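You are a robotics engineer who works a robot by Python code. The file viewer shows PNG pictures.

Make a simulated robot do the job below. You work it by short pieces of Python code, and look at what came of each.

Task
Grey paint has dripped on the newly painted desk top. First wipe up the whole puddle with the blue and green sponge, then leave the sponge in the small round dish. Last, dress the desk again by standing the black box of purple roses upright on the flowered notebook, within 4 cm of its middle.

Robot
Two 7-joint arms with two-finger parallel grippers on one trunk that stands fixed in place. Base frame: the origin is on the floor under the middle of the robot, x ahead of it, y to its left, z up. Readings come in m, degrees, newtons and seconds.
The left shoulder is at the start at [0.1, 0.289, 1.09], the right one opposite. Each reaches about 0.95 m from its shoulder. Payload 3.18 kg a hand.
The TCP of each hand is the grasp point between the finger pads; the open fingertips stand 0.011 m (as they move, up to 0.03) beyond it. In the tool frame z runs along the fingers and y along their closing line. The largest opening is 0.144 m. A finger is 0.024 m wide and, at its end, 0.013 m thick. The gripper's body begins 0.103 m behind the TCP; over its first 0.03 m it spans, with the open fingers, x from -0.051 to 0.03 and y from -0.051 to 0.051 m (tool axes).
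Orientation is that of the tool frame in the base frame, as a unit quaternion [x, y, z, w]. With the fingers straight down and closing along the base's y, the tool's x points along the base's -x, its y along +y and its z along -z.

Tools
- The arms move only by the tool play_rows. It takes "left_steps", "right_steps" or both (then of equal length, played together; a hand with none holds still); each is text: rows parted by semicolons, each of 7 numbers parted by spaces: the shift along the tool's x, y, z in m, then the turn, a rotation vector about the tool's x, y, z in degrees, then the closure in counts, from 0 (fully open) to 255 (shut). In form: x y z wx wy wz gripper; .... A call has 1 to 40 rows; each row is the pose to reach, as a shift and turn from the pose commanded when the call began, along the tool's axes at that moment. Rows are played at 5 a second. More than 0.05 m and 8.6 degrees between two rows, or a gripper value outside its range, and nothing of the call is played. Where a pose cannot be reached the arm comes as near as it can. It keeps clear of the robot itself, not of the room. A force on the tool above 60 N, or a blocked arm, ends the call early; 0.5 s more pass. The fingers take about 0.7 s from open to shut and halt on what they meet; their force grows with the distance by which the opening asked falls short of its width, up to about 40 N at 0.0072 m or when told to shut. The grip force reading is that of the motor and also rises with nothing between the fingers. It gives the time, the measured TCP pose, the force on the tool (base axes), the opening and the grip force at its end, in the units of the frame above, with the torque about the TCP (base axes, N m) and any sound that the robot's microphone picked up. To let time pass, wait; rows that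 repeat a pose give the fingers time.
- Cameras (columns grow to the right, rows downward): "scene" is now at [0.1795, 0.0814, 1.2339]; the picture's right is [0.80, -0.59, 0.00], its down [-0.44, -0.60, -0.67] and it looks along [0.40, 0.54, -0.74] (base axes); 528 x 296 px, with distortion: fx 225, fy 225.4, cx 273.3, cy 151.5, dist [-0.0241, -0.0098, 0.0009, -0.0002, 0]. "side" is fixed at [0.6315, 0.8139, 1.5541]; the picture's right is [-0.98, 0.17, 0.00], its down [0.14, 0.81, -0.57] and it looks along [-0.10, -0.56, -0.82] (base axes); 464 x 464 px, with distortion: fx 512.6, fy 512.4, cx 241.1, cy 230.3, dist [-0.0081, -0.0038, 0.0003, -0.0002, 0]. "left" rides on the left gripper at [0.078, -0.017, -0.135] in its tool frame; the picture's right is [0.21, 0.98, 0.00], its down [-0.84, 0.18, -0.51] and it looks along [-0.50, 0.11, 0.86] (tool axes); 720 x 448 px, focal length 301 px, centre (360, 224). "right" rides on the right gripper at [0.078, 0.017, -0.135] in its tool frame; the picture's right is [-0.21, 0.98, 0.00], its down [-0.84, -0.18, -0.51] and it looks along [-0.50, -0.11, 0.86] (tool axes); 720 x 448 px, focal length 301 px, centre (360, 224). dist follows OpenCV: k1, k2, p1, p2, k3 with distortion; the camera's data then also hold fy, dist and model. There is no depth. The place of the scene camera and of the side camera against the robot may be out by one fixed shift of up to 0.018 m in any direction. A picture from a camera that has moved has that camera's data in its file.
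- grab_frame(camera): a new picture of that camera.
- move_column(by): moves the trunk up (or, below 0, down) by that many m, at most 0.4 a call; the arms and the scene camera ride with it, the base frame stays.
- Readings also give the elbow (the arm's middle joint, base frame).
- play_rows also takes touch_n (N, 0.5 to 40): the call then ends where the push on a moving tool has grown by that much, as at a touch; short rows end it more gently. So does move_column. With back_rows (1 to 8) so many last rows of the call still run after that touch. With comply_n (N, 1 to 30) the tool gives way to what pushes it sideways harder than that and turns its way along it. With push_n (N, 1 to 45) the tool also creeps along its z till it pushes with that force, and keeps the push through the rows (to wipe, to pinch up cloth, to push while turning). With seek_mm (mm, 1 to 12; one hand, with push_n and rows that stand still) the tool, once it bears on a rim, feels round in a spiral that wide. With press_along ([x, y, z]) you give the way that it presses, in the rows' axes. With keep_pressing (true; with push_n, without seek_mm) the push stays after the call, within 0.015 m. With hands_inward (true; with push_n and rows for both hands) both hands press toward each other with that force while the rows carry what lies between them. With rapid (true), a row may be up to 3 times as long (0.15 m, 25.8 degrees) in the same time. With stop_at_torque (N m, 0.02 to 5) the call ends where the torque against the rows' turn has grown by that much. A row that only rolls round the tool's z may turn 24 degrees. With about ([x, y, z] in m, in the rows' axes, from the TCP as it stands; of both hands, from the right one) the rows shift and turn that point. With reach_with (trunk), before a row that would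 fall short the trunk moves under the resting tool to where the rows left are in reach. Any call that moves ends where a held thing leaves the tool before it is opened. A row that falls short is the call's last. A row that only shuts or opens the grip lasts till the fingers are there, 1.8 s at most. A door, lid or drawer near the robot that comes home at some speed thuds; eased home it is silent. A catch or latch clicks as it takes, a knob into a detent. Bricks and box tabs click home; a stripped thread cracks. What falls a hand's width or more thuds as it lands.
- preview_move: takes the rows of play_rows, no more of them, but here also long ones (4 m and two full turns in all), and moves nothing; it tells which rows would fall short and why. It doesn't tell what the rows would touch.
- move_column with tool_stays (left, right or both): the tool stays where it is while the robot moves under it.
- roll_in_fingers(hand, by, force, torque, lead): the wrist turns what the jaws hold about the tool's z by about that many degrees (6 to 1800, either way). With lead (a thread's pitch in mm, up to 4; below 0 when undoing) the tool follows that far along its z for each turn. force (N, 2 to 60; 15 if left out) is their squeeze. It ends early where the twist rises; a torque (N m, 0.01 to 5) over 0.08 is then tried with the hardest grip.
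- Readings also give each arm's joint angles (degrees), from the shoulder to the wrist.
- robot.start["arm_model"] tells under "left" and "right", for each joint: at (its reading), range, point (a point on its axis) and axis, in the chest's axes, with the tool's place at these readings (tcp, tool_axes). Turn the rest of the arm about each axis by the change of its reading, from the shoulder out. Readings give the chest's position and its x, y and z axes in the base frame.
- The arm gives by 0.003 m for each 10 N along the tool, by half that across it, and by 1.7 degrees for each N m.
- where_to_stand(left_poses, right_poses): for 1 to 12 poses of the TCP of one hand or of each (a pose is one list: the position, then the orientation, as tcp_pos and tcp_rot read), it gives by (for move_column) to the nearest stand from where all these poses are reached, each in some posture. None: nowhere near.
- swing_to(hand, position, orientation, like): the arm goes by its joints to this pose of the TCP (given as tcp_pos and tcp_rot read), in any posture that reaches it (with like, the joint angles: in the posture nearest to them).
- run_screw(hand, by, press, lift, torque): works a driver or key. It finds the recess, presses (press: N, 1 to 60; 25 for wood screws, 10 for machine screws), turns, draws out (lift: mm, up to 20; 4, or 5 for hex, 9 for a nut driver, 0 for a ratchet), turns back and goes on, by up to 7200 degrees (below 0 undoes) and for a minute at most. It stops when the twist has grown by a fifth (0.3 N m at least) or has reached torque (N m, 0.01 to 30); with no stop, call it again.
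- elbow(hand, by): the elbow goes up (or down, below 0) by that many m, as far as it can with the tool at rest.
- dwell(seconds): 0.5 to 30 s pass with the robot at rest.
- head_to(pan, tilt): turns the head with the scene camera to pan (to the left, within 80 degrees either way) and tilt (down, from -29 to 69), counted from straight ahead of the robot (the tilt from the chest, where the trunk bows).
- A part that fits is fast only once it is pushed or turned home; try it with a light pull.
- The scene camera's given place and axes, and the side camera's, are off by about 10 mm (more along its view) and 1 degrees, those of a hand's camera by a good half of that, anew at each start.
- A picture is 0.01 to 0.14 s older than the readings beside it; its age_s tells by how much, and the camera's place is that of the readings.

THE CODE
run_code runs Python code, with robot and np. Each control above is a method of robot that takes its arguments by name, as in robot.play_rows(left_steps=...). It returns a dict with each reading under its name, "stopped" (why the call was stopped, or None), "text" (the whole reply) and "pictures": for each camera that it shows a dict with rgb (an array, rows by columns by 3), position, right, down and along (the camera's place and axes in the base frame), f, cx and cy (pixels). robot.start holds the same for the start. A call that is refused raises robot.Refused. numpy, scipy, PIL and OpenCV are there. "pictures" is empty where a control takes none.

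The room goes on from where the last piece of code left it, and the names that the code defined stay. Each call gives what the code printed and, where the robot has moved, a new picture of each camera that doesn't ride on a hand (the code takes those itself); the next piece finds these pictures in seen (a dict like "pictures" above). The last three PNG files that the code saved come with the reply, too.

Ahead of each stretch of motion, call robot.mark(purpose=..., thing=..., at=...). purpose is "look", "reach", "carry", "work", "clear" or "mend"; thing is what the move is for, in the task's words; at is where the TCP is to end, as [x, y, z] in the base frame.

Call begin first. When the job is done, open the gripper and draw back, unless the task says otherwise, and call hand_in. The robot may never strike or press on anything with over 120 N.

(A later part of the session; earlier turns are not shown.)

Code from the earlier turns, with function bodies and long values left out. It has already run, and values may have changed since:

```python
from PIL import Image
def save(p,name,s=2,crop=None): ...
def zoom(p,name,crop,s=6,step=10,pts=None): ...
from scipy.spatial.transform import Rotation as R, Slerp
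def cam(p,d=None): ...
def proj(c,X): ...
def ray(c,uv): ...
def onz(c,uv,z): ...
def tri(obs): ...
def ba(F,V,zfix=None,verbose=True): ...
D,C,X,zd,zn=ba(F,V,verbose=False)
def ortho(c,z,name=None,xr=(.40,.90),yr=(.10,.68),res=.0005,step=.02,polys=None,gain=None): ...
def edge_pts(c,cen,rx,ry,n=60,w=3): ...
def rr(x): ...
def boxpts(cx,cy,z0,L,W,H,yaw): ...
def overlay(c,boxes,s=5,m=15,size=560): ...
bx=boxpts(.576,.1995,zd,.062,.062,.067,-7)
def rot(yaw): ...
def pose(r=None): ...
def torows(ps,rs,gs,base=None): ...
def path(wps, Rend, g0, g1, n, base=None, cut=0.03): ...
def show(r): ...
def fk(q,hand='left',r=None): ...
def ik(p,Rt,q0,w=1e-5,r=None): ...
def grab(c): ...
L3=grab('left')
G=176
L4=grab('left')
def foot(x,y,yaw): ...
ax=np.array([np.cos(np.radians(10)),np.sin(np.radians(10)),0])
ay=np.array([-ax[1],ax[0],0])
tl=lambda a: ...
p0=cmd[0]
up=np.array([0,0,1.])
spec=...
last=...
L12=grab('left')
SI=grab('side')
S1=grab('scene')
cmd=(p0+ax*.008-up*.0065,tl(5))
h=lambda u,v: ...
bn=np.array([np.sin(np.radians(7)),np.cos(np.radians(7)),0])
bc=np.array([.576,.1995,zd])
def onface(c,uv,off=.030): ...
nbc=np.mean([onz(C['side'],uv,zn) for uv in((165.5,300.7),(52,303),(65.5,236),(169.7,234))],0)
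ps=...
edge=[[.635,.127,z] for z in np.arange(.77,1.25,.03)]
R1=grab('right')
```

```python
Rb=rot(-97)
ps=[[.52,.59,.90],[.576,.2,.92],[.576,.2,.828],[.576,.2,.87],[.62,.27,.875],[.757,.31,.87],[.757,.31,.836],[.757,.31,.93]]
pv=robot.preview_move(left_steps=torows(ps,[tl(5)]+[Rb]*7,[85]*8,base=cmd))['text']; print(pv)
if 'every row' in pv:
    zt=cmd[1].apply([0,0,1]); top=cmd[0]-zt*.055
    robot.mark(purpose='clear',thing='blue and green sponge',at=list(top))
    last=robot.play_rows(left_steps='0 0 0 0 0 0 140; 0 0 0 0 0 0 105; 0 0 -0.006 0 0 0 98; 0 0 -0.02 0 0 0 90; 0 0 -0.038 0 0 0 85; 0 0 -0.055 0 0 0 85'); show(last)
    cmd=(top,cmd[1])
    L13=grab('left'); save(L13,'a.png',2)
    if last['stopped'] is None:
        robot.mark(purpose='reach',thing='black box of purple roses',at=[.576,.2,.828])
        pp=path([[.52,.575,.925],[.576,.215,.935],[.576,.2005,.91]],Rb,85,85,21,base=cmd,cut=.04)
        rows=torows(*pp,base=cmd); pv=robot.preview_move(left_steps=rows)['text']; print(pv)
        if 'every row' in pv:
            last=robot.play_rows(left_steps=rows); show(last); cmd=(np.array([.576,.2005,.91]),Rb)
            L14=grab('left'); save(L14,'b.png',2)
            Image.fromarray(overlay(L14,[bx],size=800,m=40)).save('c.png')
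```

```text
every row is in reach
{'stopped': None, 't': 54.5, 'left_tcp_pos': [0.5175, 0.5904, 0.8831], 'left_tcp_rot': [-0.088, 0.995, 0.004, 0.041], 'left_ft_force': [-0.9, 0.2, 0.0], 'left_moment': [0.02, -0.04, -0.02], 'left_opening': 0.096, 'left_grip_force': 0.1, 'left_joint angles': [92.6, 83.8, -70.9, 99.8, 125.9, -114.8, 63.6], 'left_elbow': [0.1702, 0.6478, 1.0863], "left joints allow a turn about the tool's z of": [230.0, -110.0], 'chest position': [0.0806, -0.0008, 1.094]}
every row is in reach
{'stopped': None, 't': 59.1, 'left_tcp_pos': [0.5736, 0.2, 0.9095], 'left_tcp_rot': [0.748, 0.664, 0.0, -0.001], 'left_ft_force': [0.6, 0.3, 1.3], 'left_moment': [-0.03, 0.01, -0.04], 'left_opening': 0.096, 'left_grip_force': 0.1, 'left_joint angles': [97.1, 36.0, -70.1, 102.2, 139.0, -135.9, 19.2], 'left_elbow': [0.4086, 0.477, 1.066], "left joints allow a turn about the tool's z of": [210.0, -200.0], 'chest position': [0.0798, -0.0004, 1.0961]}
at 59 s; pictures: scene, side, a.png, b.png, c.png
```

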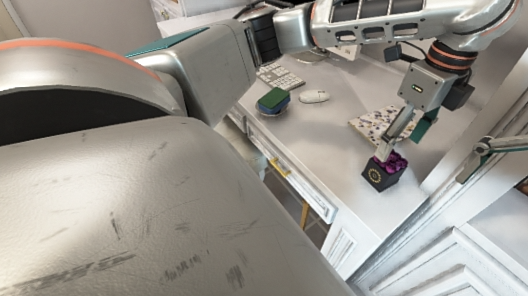

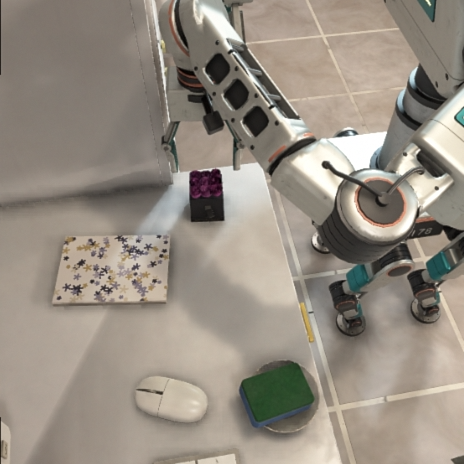

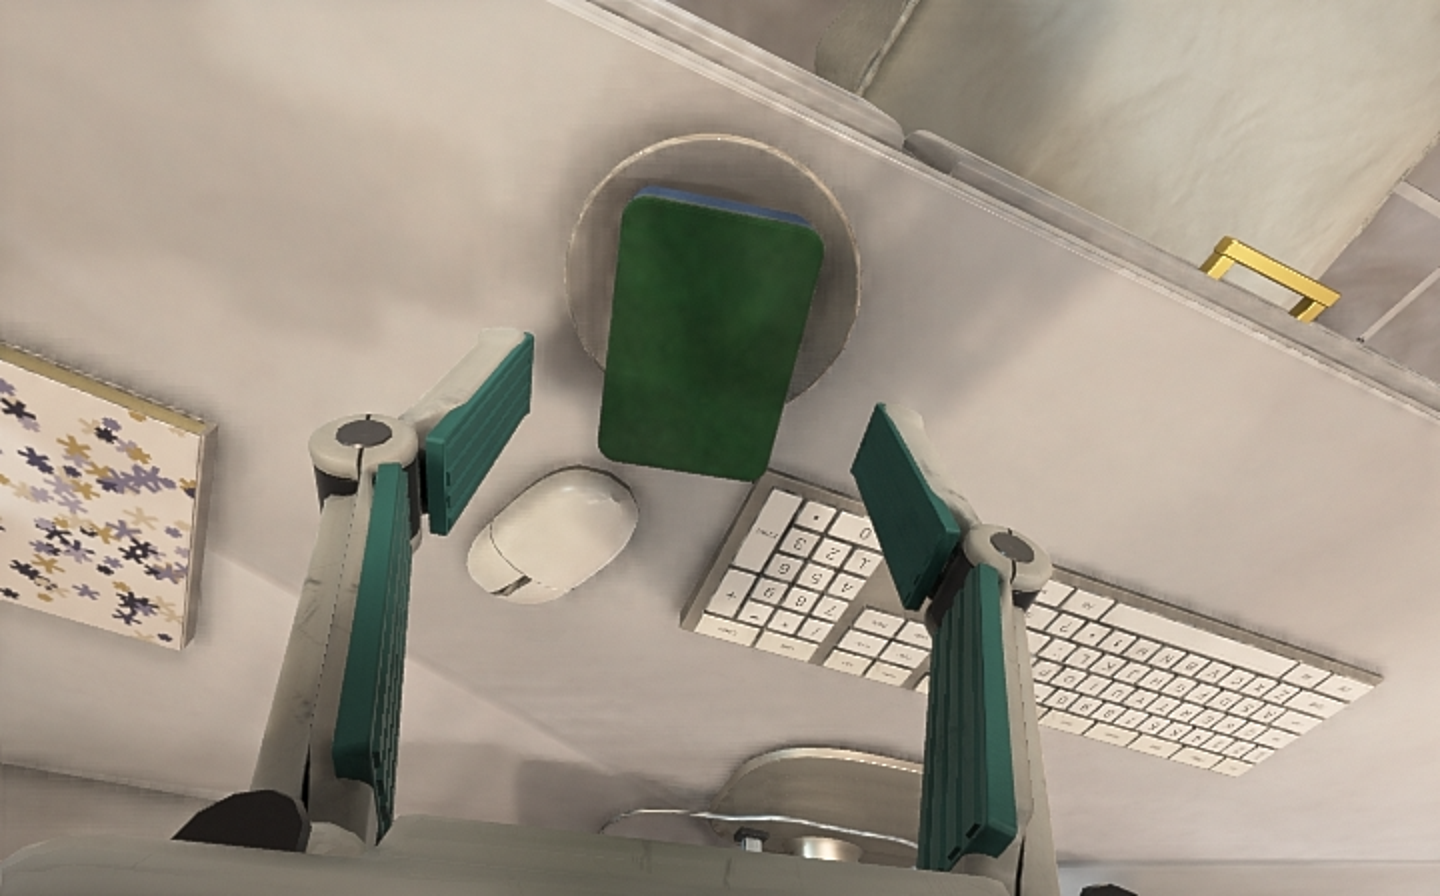

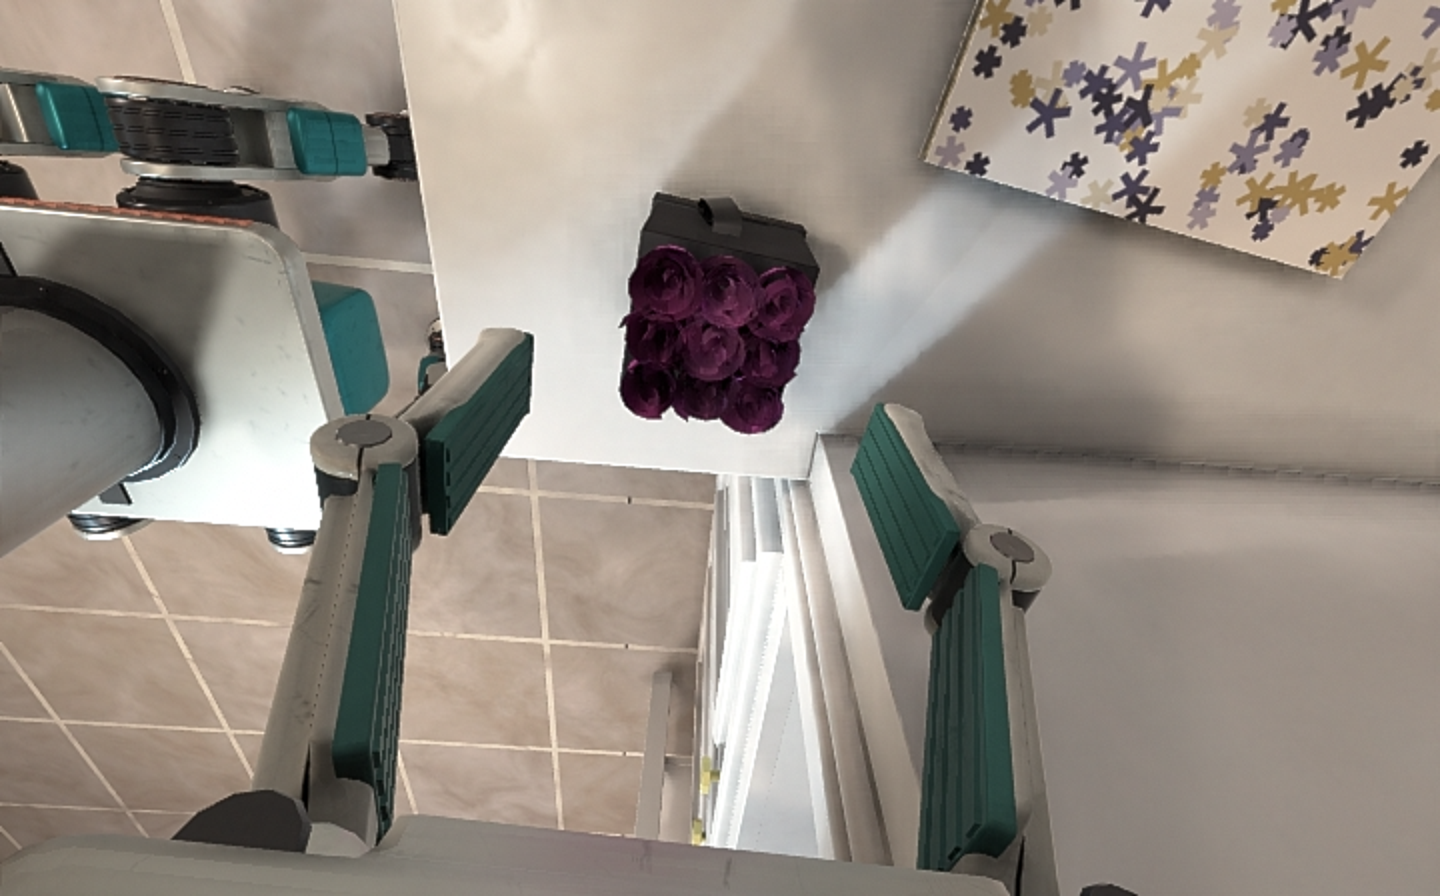

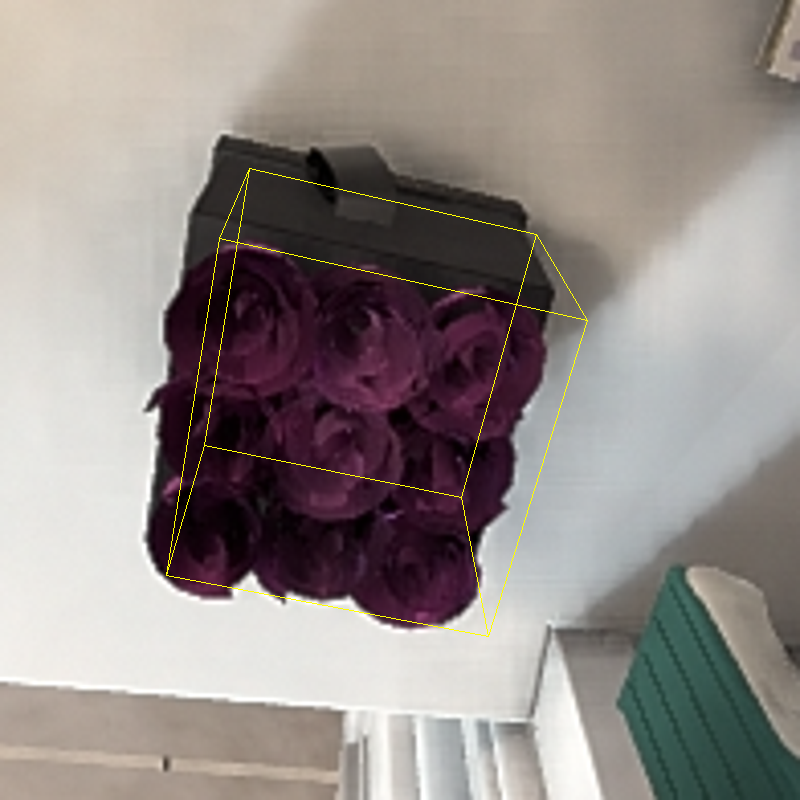

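```python
pp=path([[.5765,.203,.828]],Rb,85,100,7,base=cmd)
last=robot.play_rows(left_steps=torows(*pp,base=cmd)); show(last); cmd=(np.array([.5765,.203,.828]),Rb)
L15=grab('left'); save(L15,'a.png',2)
if last['stopped'] is None and np.linalg.norm(last['left_ft_force'])<3:
    last=robot.play_rows(left_steps='0 0 0 0 0 0 135; 0 0 0 0 0 0 158'); show(last)
    L16=grab('left'); save(L16,'b.png',2)
    R1=grab('right'); zoom(R1,'c.png',(460,60,720,280),4,20)
```

```text
{'stopped': None, 't': 60.9, 'left_tcp_pos': [0.575, 0.2041, 0.8283], 'left_tcp_rot': [0.748, 0.664, 0.0, -0.001], 'left_ft_force': [0.2, 0.3, 0.8], 'left_moment': [0.01, -0.01, 0.0], 'left_opening': 0.0893, 'left_grip_force': 0.1, 'left_joint angles': [85.2, 36.2, -66.8, 103.6, 126.2, -132.3, 14.5], 'left_elbow': [0.3968, 0.4801, 1.0008], "left joints allow a turn about the tool's z of": [200.0, -200.0], 'chest position': [0.0798, 0.0007, 1.095]}
{'stopped': None, 't': 61.9, 'left_tcp_pos': [0.5751, 0.2042, 0.828], 'left_tcp_rot': [0.748, 0.664, 0.001, 0.0], 'left_ft_force': [-0.6, -0.2, -0.6], 'left_mean force': [-0.32, -0.12, 0.27], 'left_moment': [0.01, -0.03, 0.01], 'left_opening': 0.0596, 'left_grip_force': 22.9, 'left_joint angles': [85.1, 36.2, -66.8, 103.7, 126.1, -132.2, 14.5], 'left_elbow': [0.3968, 0.4801, 1.0008], "left joints allow a turn about the tool's z of": [200.0, -200.0], 'chest position': [0.0801, 0.0007, 1.0949]}
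at 62 s; pictures: scene, side, a.png, b.png, c.png
```

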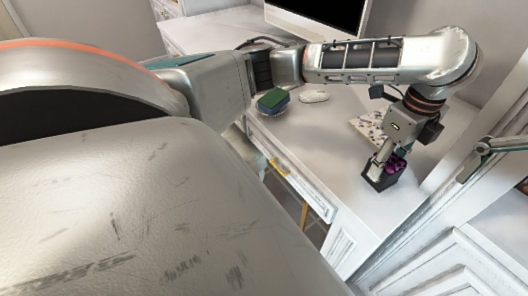

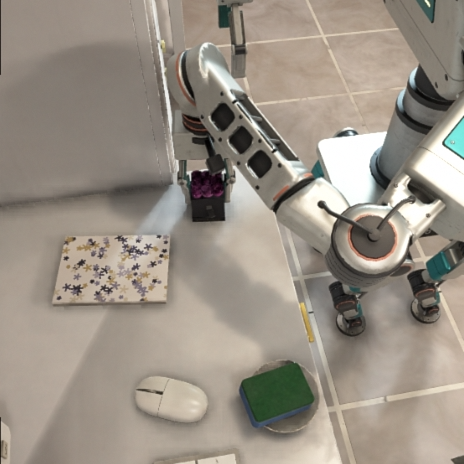

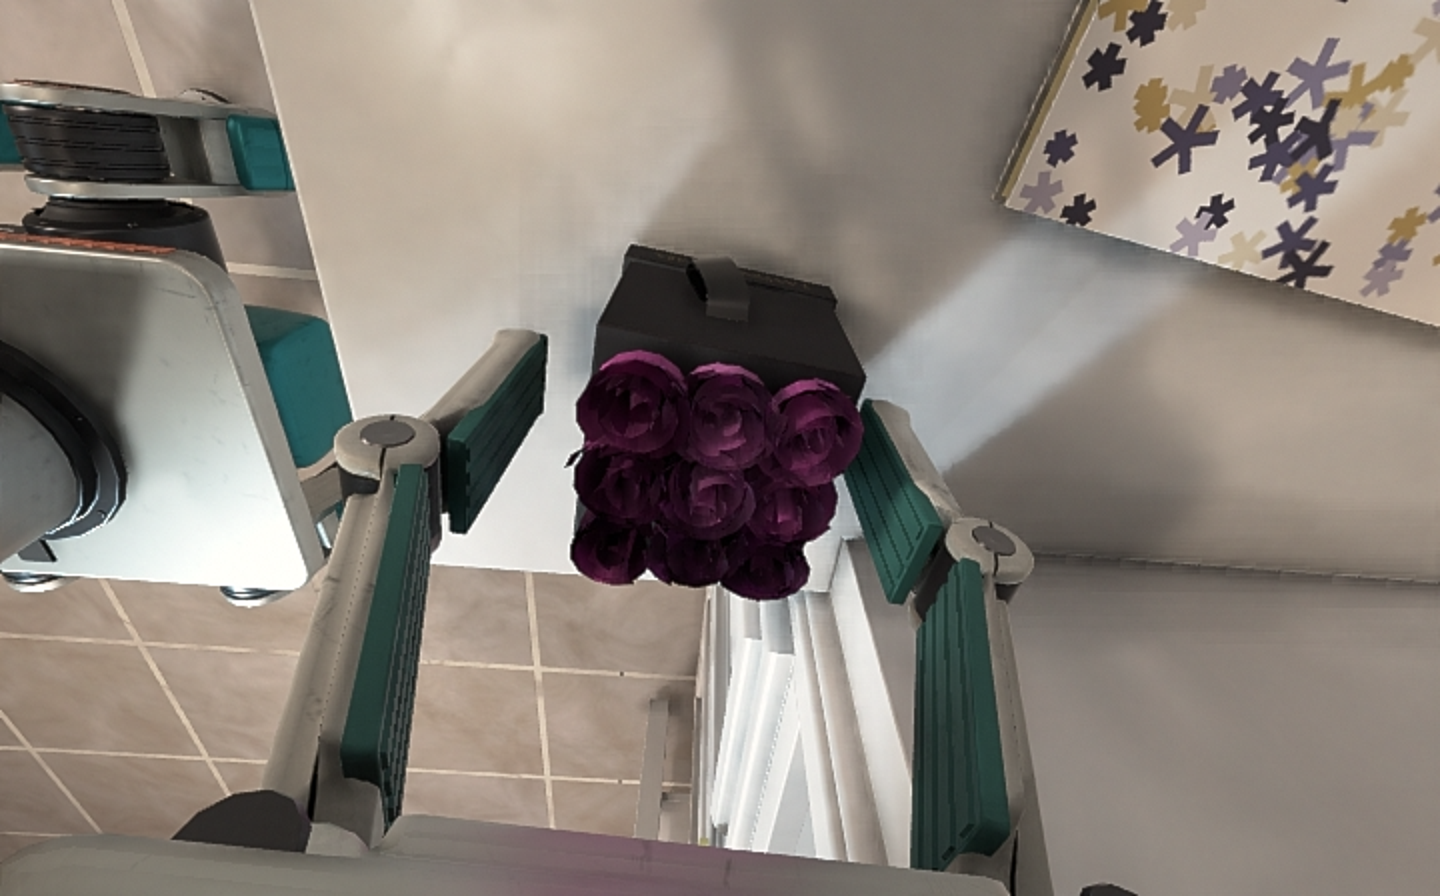

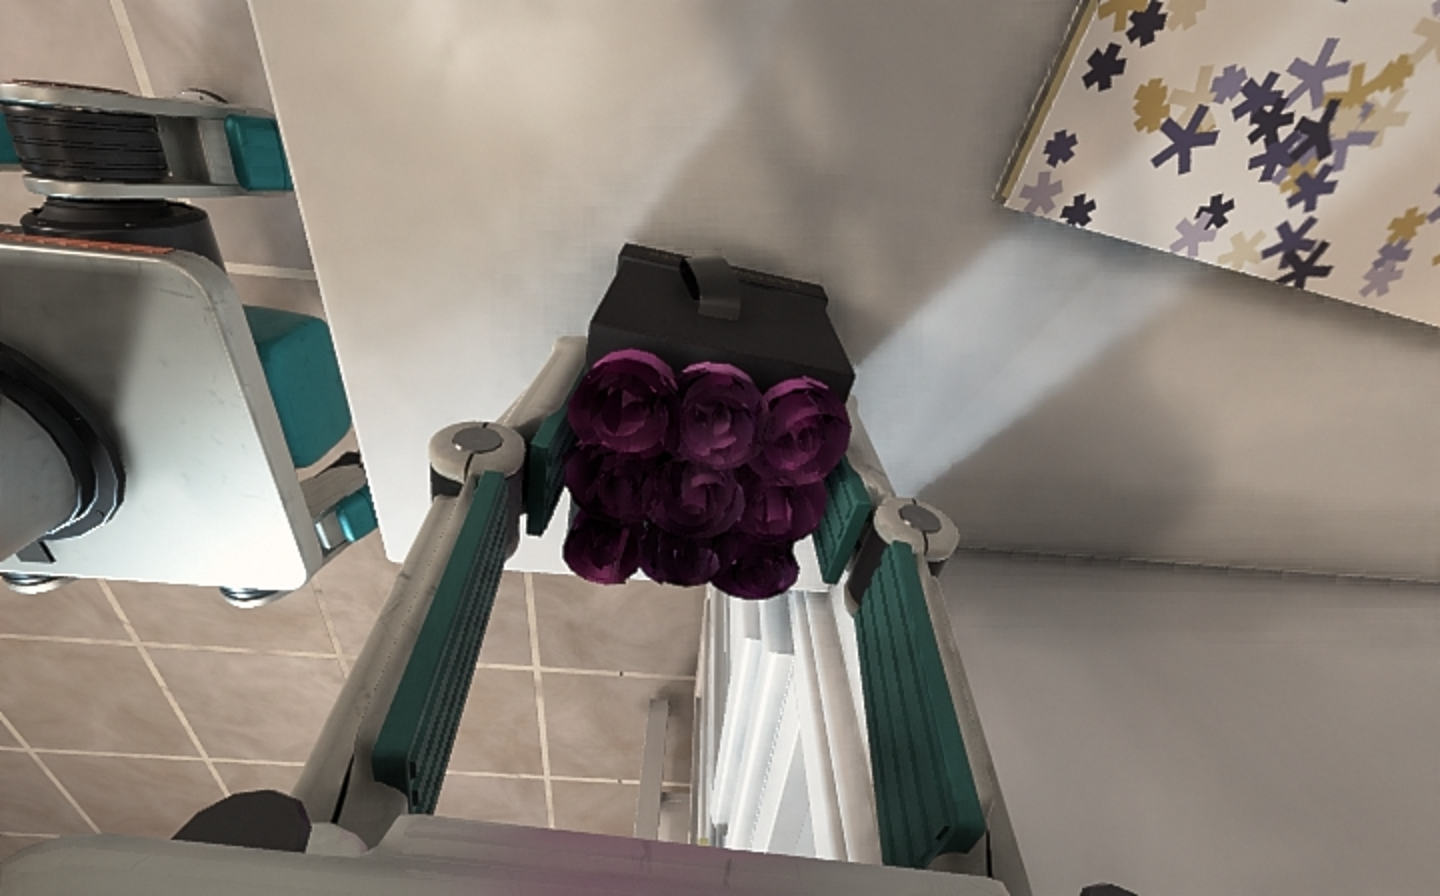

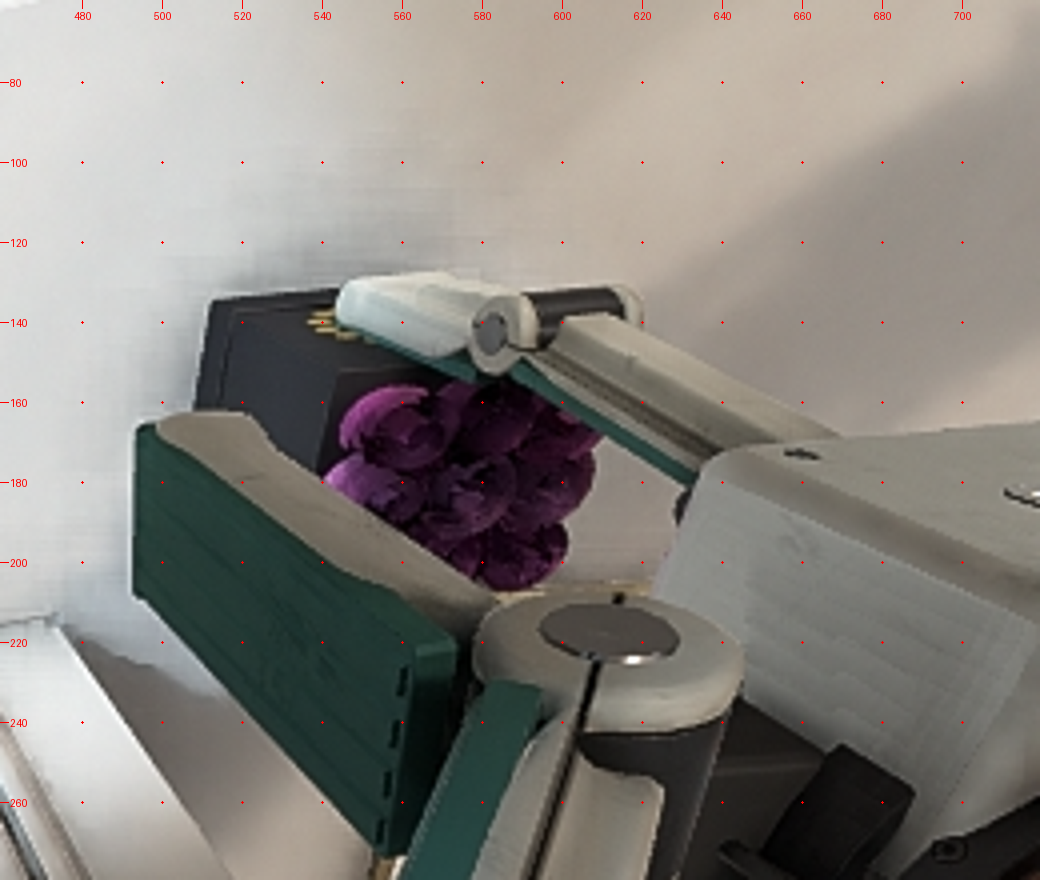

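```python
G=158
robot.mark(purpose='carry',thing='black box of purple roses',at=[.757,.313,.837])
pp=path([[.5765,.205,.872],[.64,.268,.876],[.757,.313,.872],[.757,.313,.845]],Rb,G,G,16,base=cmd,cut=.035)
rows=torows(*pp,base=cmd); pv=robot.preview_move(left_steps=rows)['text']; print(pv)
if 'every row' in pv:
    last=robot.play_rows(left_steps=rows); show(last); cmd=(np.array([.757,.313,.845]),Rb)
    if last['stopped'] is None and np.linalg.norm(pose()[0]-cmd[0])<.006:
        last=robot.play_rows(left_steps='; '.join('0 0 %.4f 0 0 0 %d'%(z,G) for z in(.003,.005,.0065,.008,.009,.010,.011,.012,.013,.014)),touch_n=2); show(last)
L17=grab('left'); save(L17,'a.png',2)
SI=grab('side'); zoom(SI,'b.png',(30,170,200,320),6)
```

```text
every row is in reach
{'stopped': None, 't': 65.6, 'left_tcp_pos': [0.7569, 0.3119, 0.8447], 'left_tcp_rot': [0.748, 0.664, 0.0, -0.001], 'left_ft_force': [0.7, 0.2, -1.0], 'left_moment': [0.01, -0.03, -0.04], 'left_opening': 0.0596, 'left_grip_force': 22.9, 'left_joint angles': [90.0, 22.7, -54.1, 51.8, 108.7, -132.1, -27.3], 'left_elbow': [0.4405, 0.4065, 1.0263], "left joints allow a turn about the tool's z of": [150.0, -210.0], 'chest position': [0.08, -0.0002, 1.096]}
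{'stopped': "stopped in row 5 (left hand): the force on the tool changed by as much as was asked; the commanded pose now lies on the row's line, as far along as the tool got", 't': 67.0, 'left_tcp_pos': [0.7562, 0.3129, 0.8412], 'left_tcp_rot': [0.748, 0.664, 0.001, 0.0], 'left_ft_force': [0.3, -0.9, 1.6], 'left_moment': [-0.02, -0.03, -0.01], 'left_opening': 0.0601, 'left_grip_force': 22.3, 'left_joint angles': [89.5, 22.9, -54.0, 52.2, 108.2, -131.6, -27.5], 'left_elbow': [0.4399, 0.4065, 1.0235], "left joints allow a turn about the tool's z of": [140.0, -210.0], 'chest position': [0.0799, -0.0002, 1.096]}
at 67 s; pictures: scene, side, a.png, b.png
```

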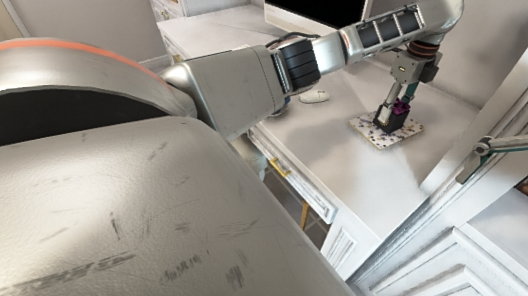

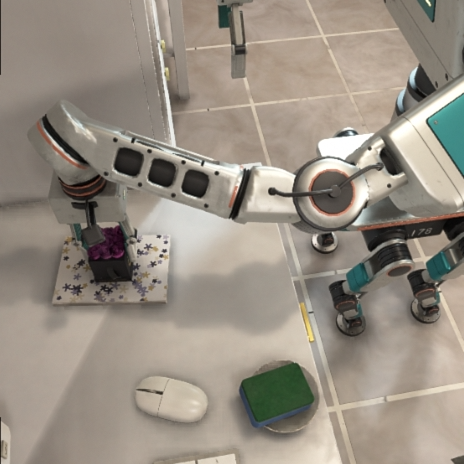

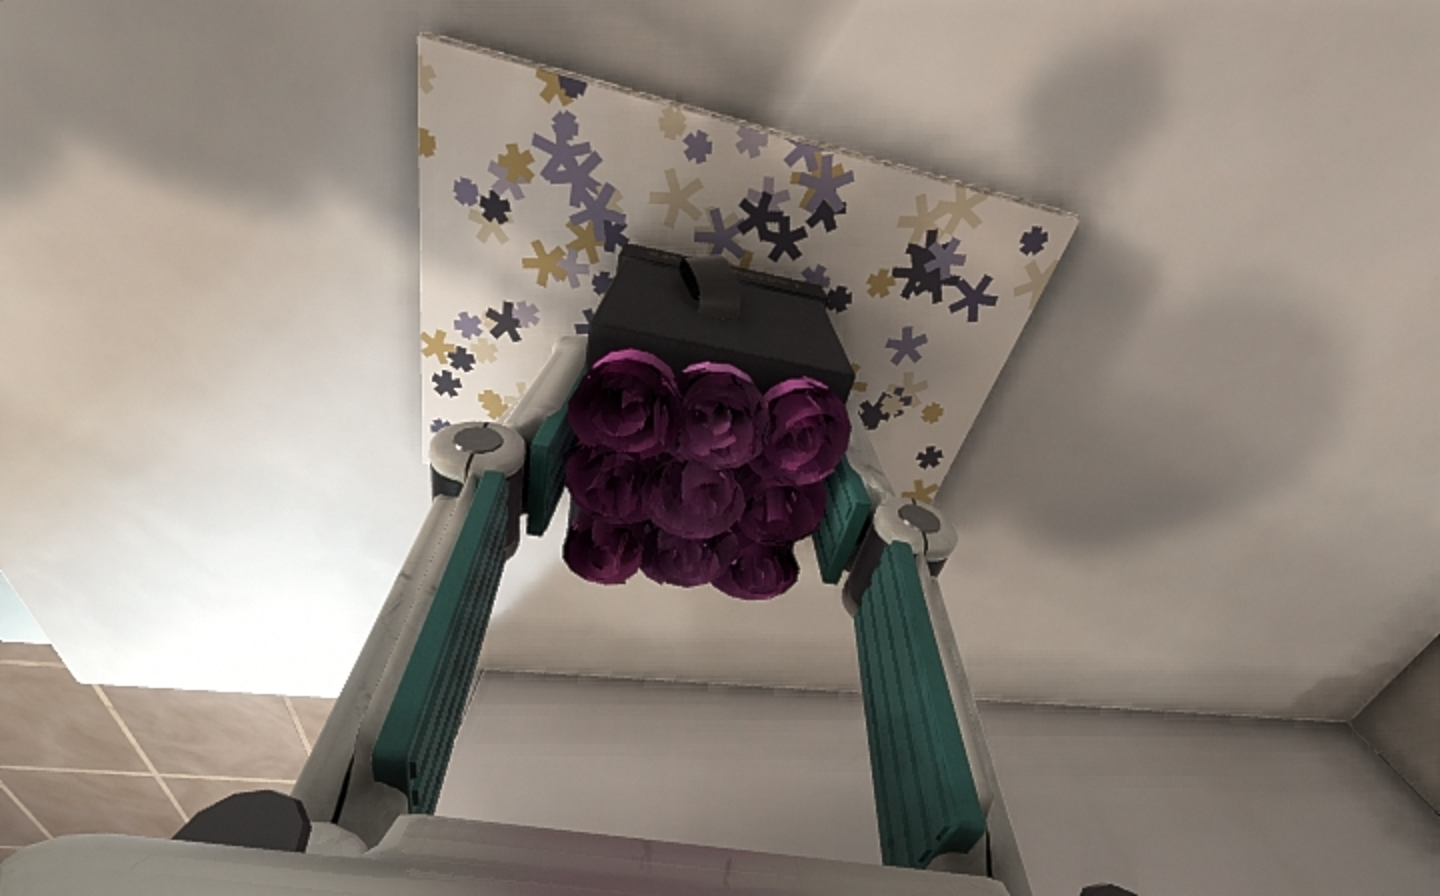

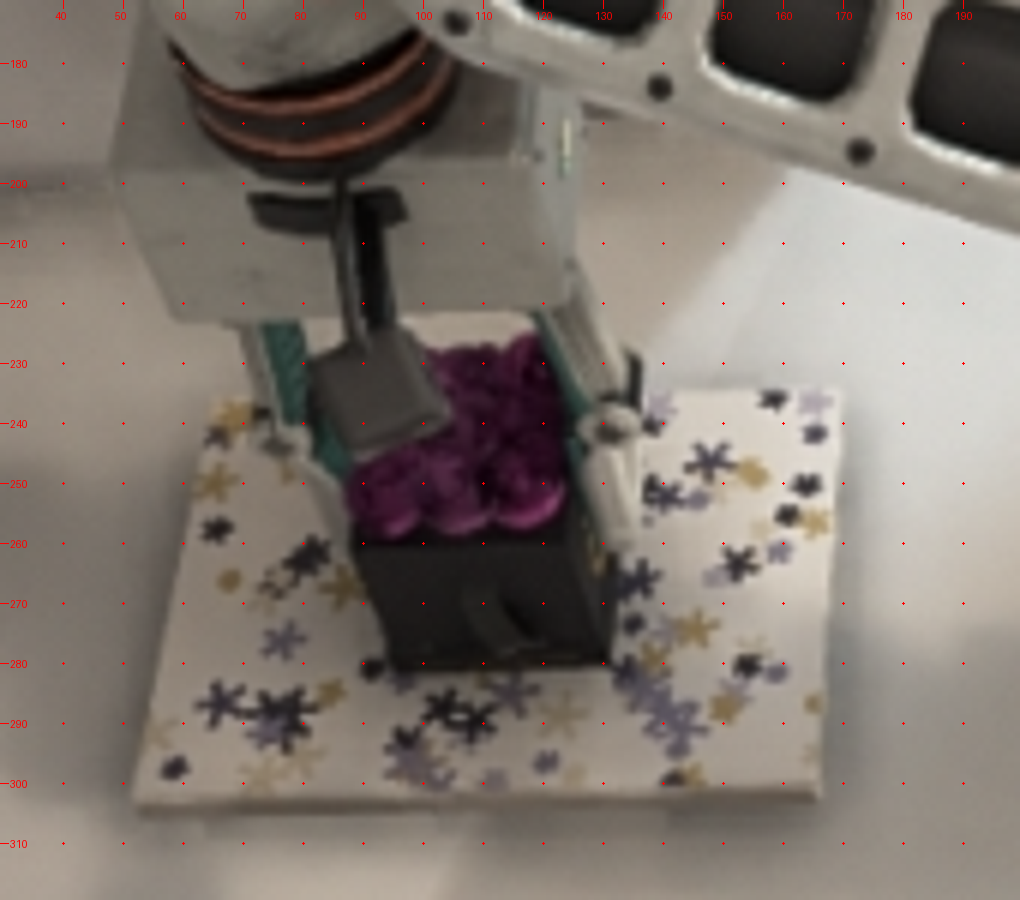

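```python
cmd=(np.array([.757,.313,.8405]),Rb)
robot.mark(purpose='clear',thing='black box of purple roses',at=[.62,.33,.99])
ps,rs,gs=path([[.757,.313,.95],[.62,.33,.99]],Rb,95,60,12,base=cmd,cut=.04)
rows=torows([cmd[0]]*2+ps,[Rb]*2+rs,[130,100]+gs,base=cmd); pv=robot.preview_move(left_steps=rows)['text']; print(pv)
if 'every row' in pv:
    last=robot.play_rows(left_steps=rows); print(last['text'])
SI=grab('side'); save(SI,'a.png',2.5)
S1=grab('scene'); zoom(S1,'b.png',(240,60,440,190),6,20)
ortho(SI,zd,'c.png',gain=2,xr=(.44,.70),yr=(.30,.66),res=.0004)
```

```text
every row is in reach
t: 70.8
left_tcp_pos: [0.6189, 0.3296, 0.9903]
left_tcp_rot: [0.748, 0.664, -0.001, -0.001]
left_ft_force: [-0.5, 0.2, -1.3]
left_moment: [0.0, -0.02, 0.03]
left_opening: 0.1105
left_grip_force: 0.1
left_joint angles: [110.8, 46.2, -76.5, 89.3, 148.4, -139.2, 1.1]
left_elbow: [0.3679, 0.5315, 1.1328]
right_tcp_pos: [0.4948, 0.0032, 0.987]
right_tcp_rot: [0.003, 1.0, 0.0, 0.0]
right_ft_force: [0.5, -0.2, 0.2]
right_moment: [-0.01, -0.03, 0.0]
right_opening: 0.1435
right_grip_force: 0.1
right_joint angles: [122.2, 11.4, -87.8, 96.6, -109.1, 114.5, -131.5]
right_elbow: [0.4416, -0.3292, 1.2073]
left joints allow a turn about the tool's z of: [190.0, -210.0]
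trunk travel left (down, up): [-0.175, 0.195]
chest position: [0.0797, -0.0002, 1.0963]
chest axes: [[0.9713, 0.0, -0.2379], [0.0, 1.0, 0.0], [0.2379, 0.0, 0.9713]]
head pan, tilt: [53.6, 47.8]
at 71 s; pictures: scene, side, a.png, b.png, c.png
```

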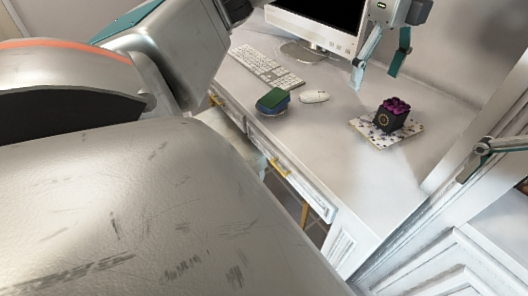

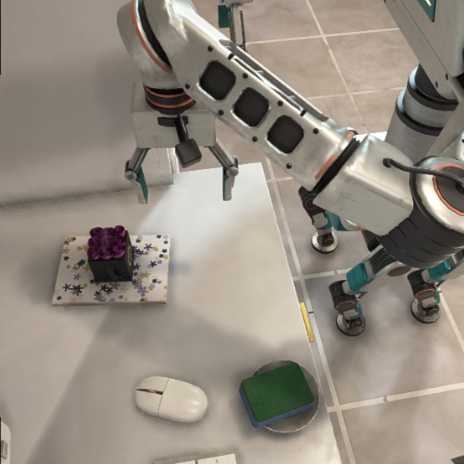

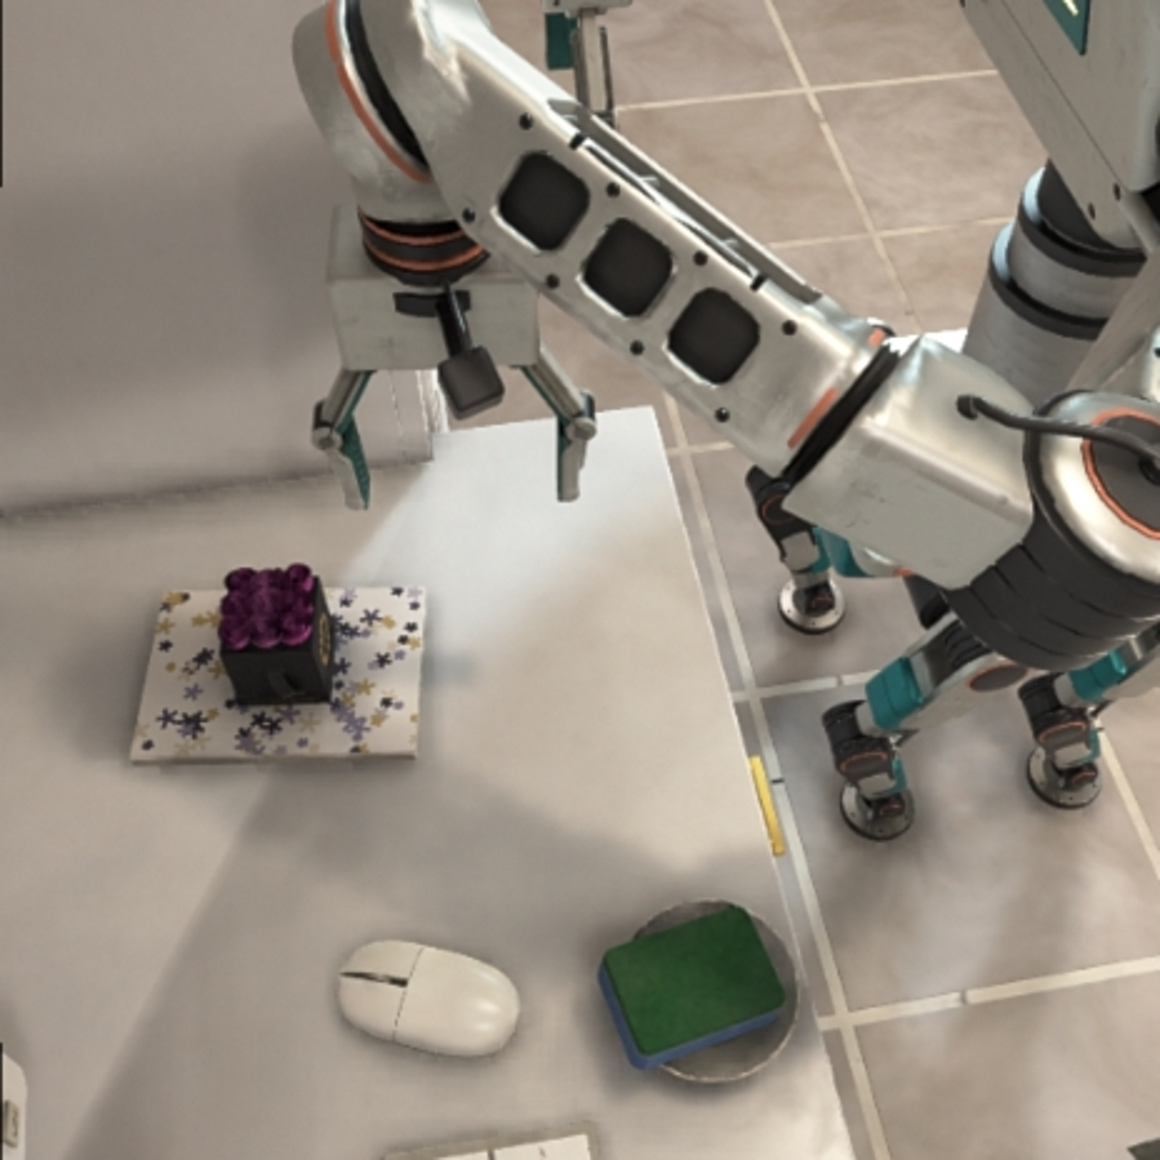

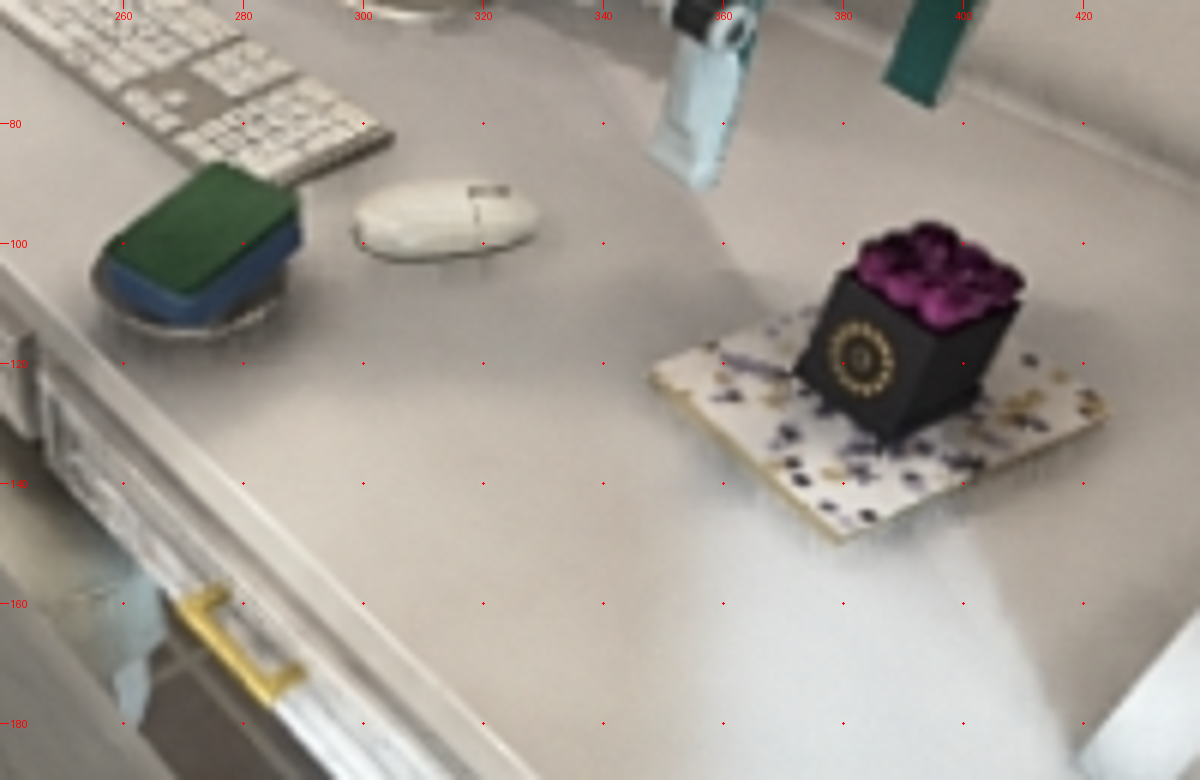

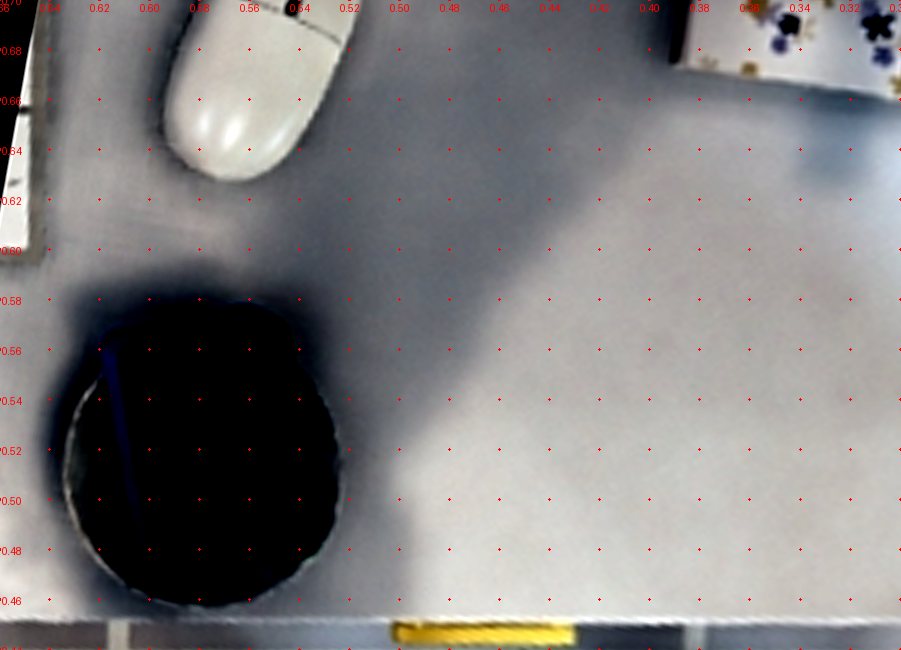

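```python
a=onz(SI,(95,281.3),zn); b=onz(SI,(131.5,280.3),zn); e=(a-b)/np.linalg.norm(a-b)
c=(a+b)/2+np.array([e[1],-e[0],0])*.0315
print(c,nbc,np.linalg.norm((c-nbc)[:2]))
L18=grab('left'); save(L18,'a.png',2)
zoom(SI,'b.png',(180,280,340,445),6,20)
```

```text
[0.7548 0.3069 0.7799] [0.7578 0.31   0.7799] 0.004271206428180603
at 71 s; pictures: a.png, b.png
```

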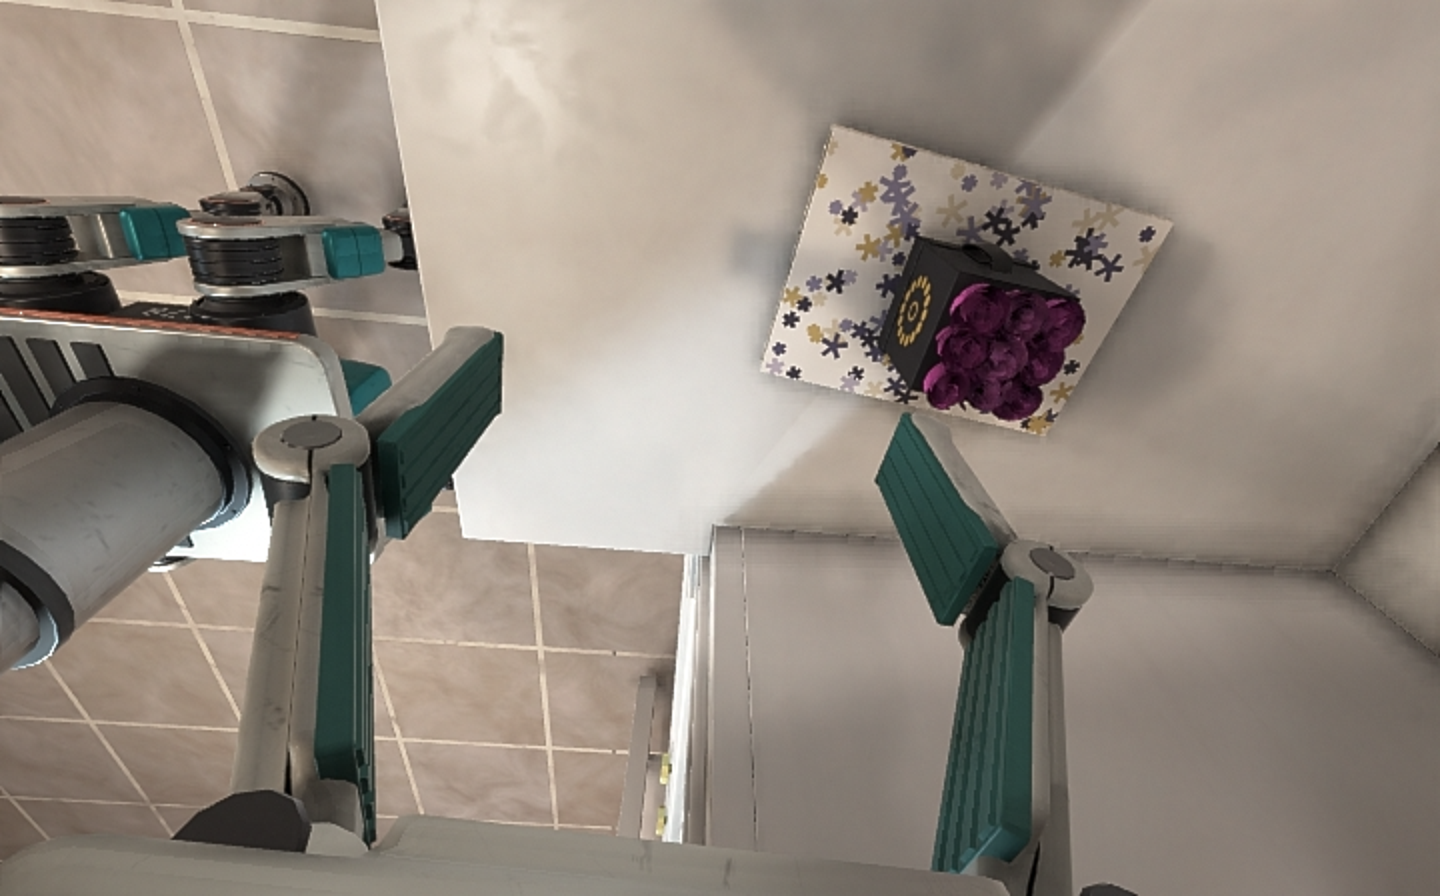

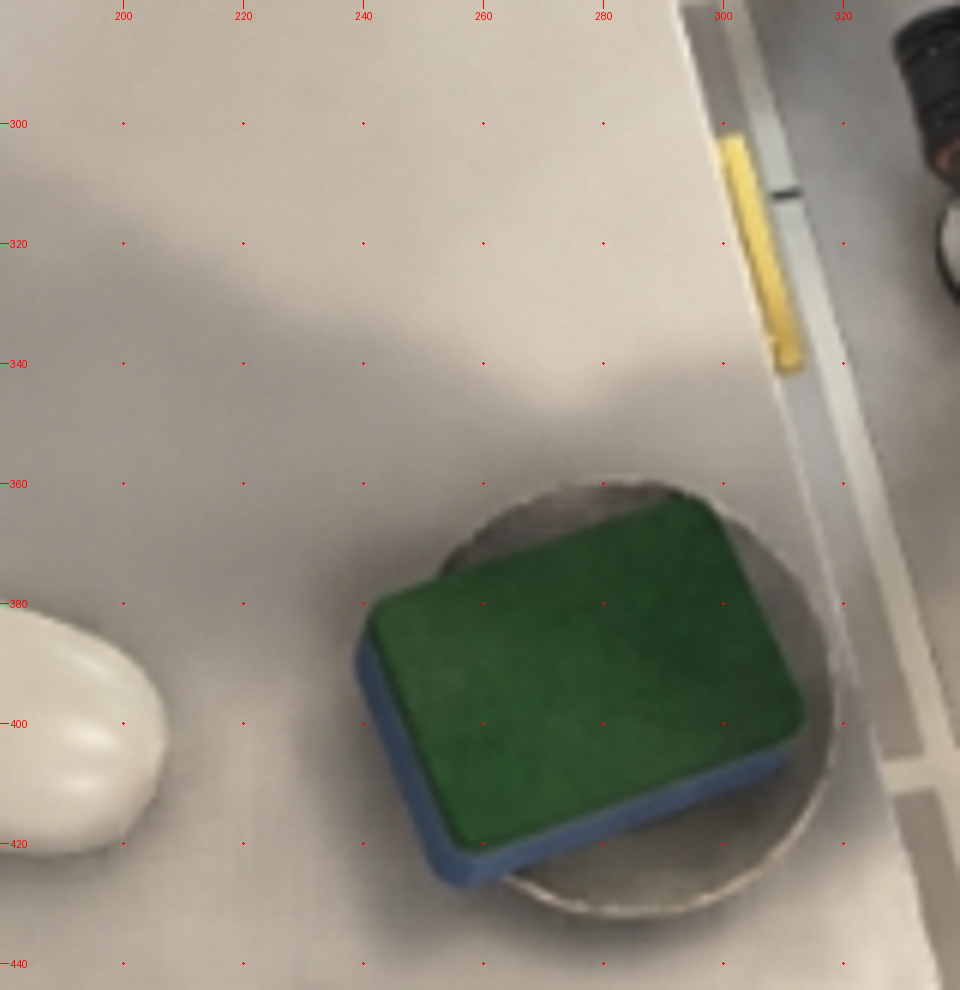

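Request:
hand_in()

```text
Handed in.
```

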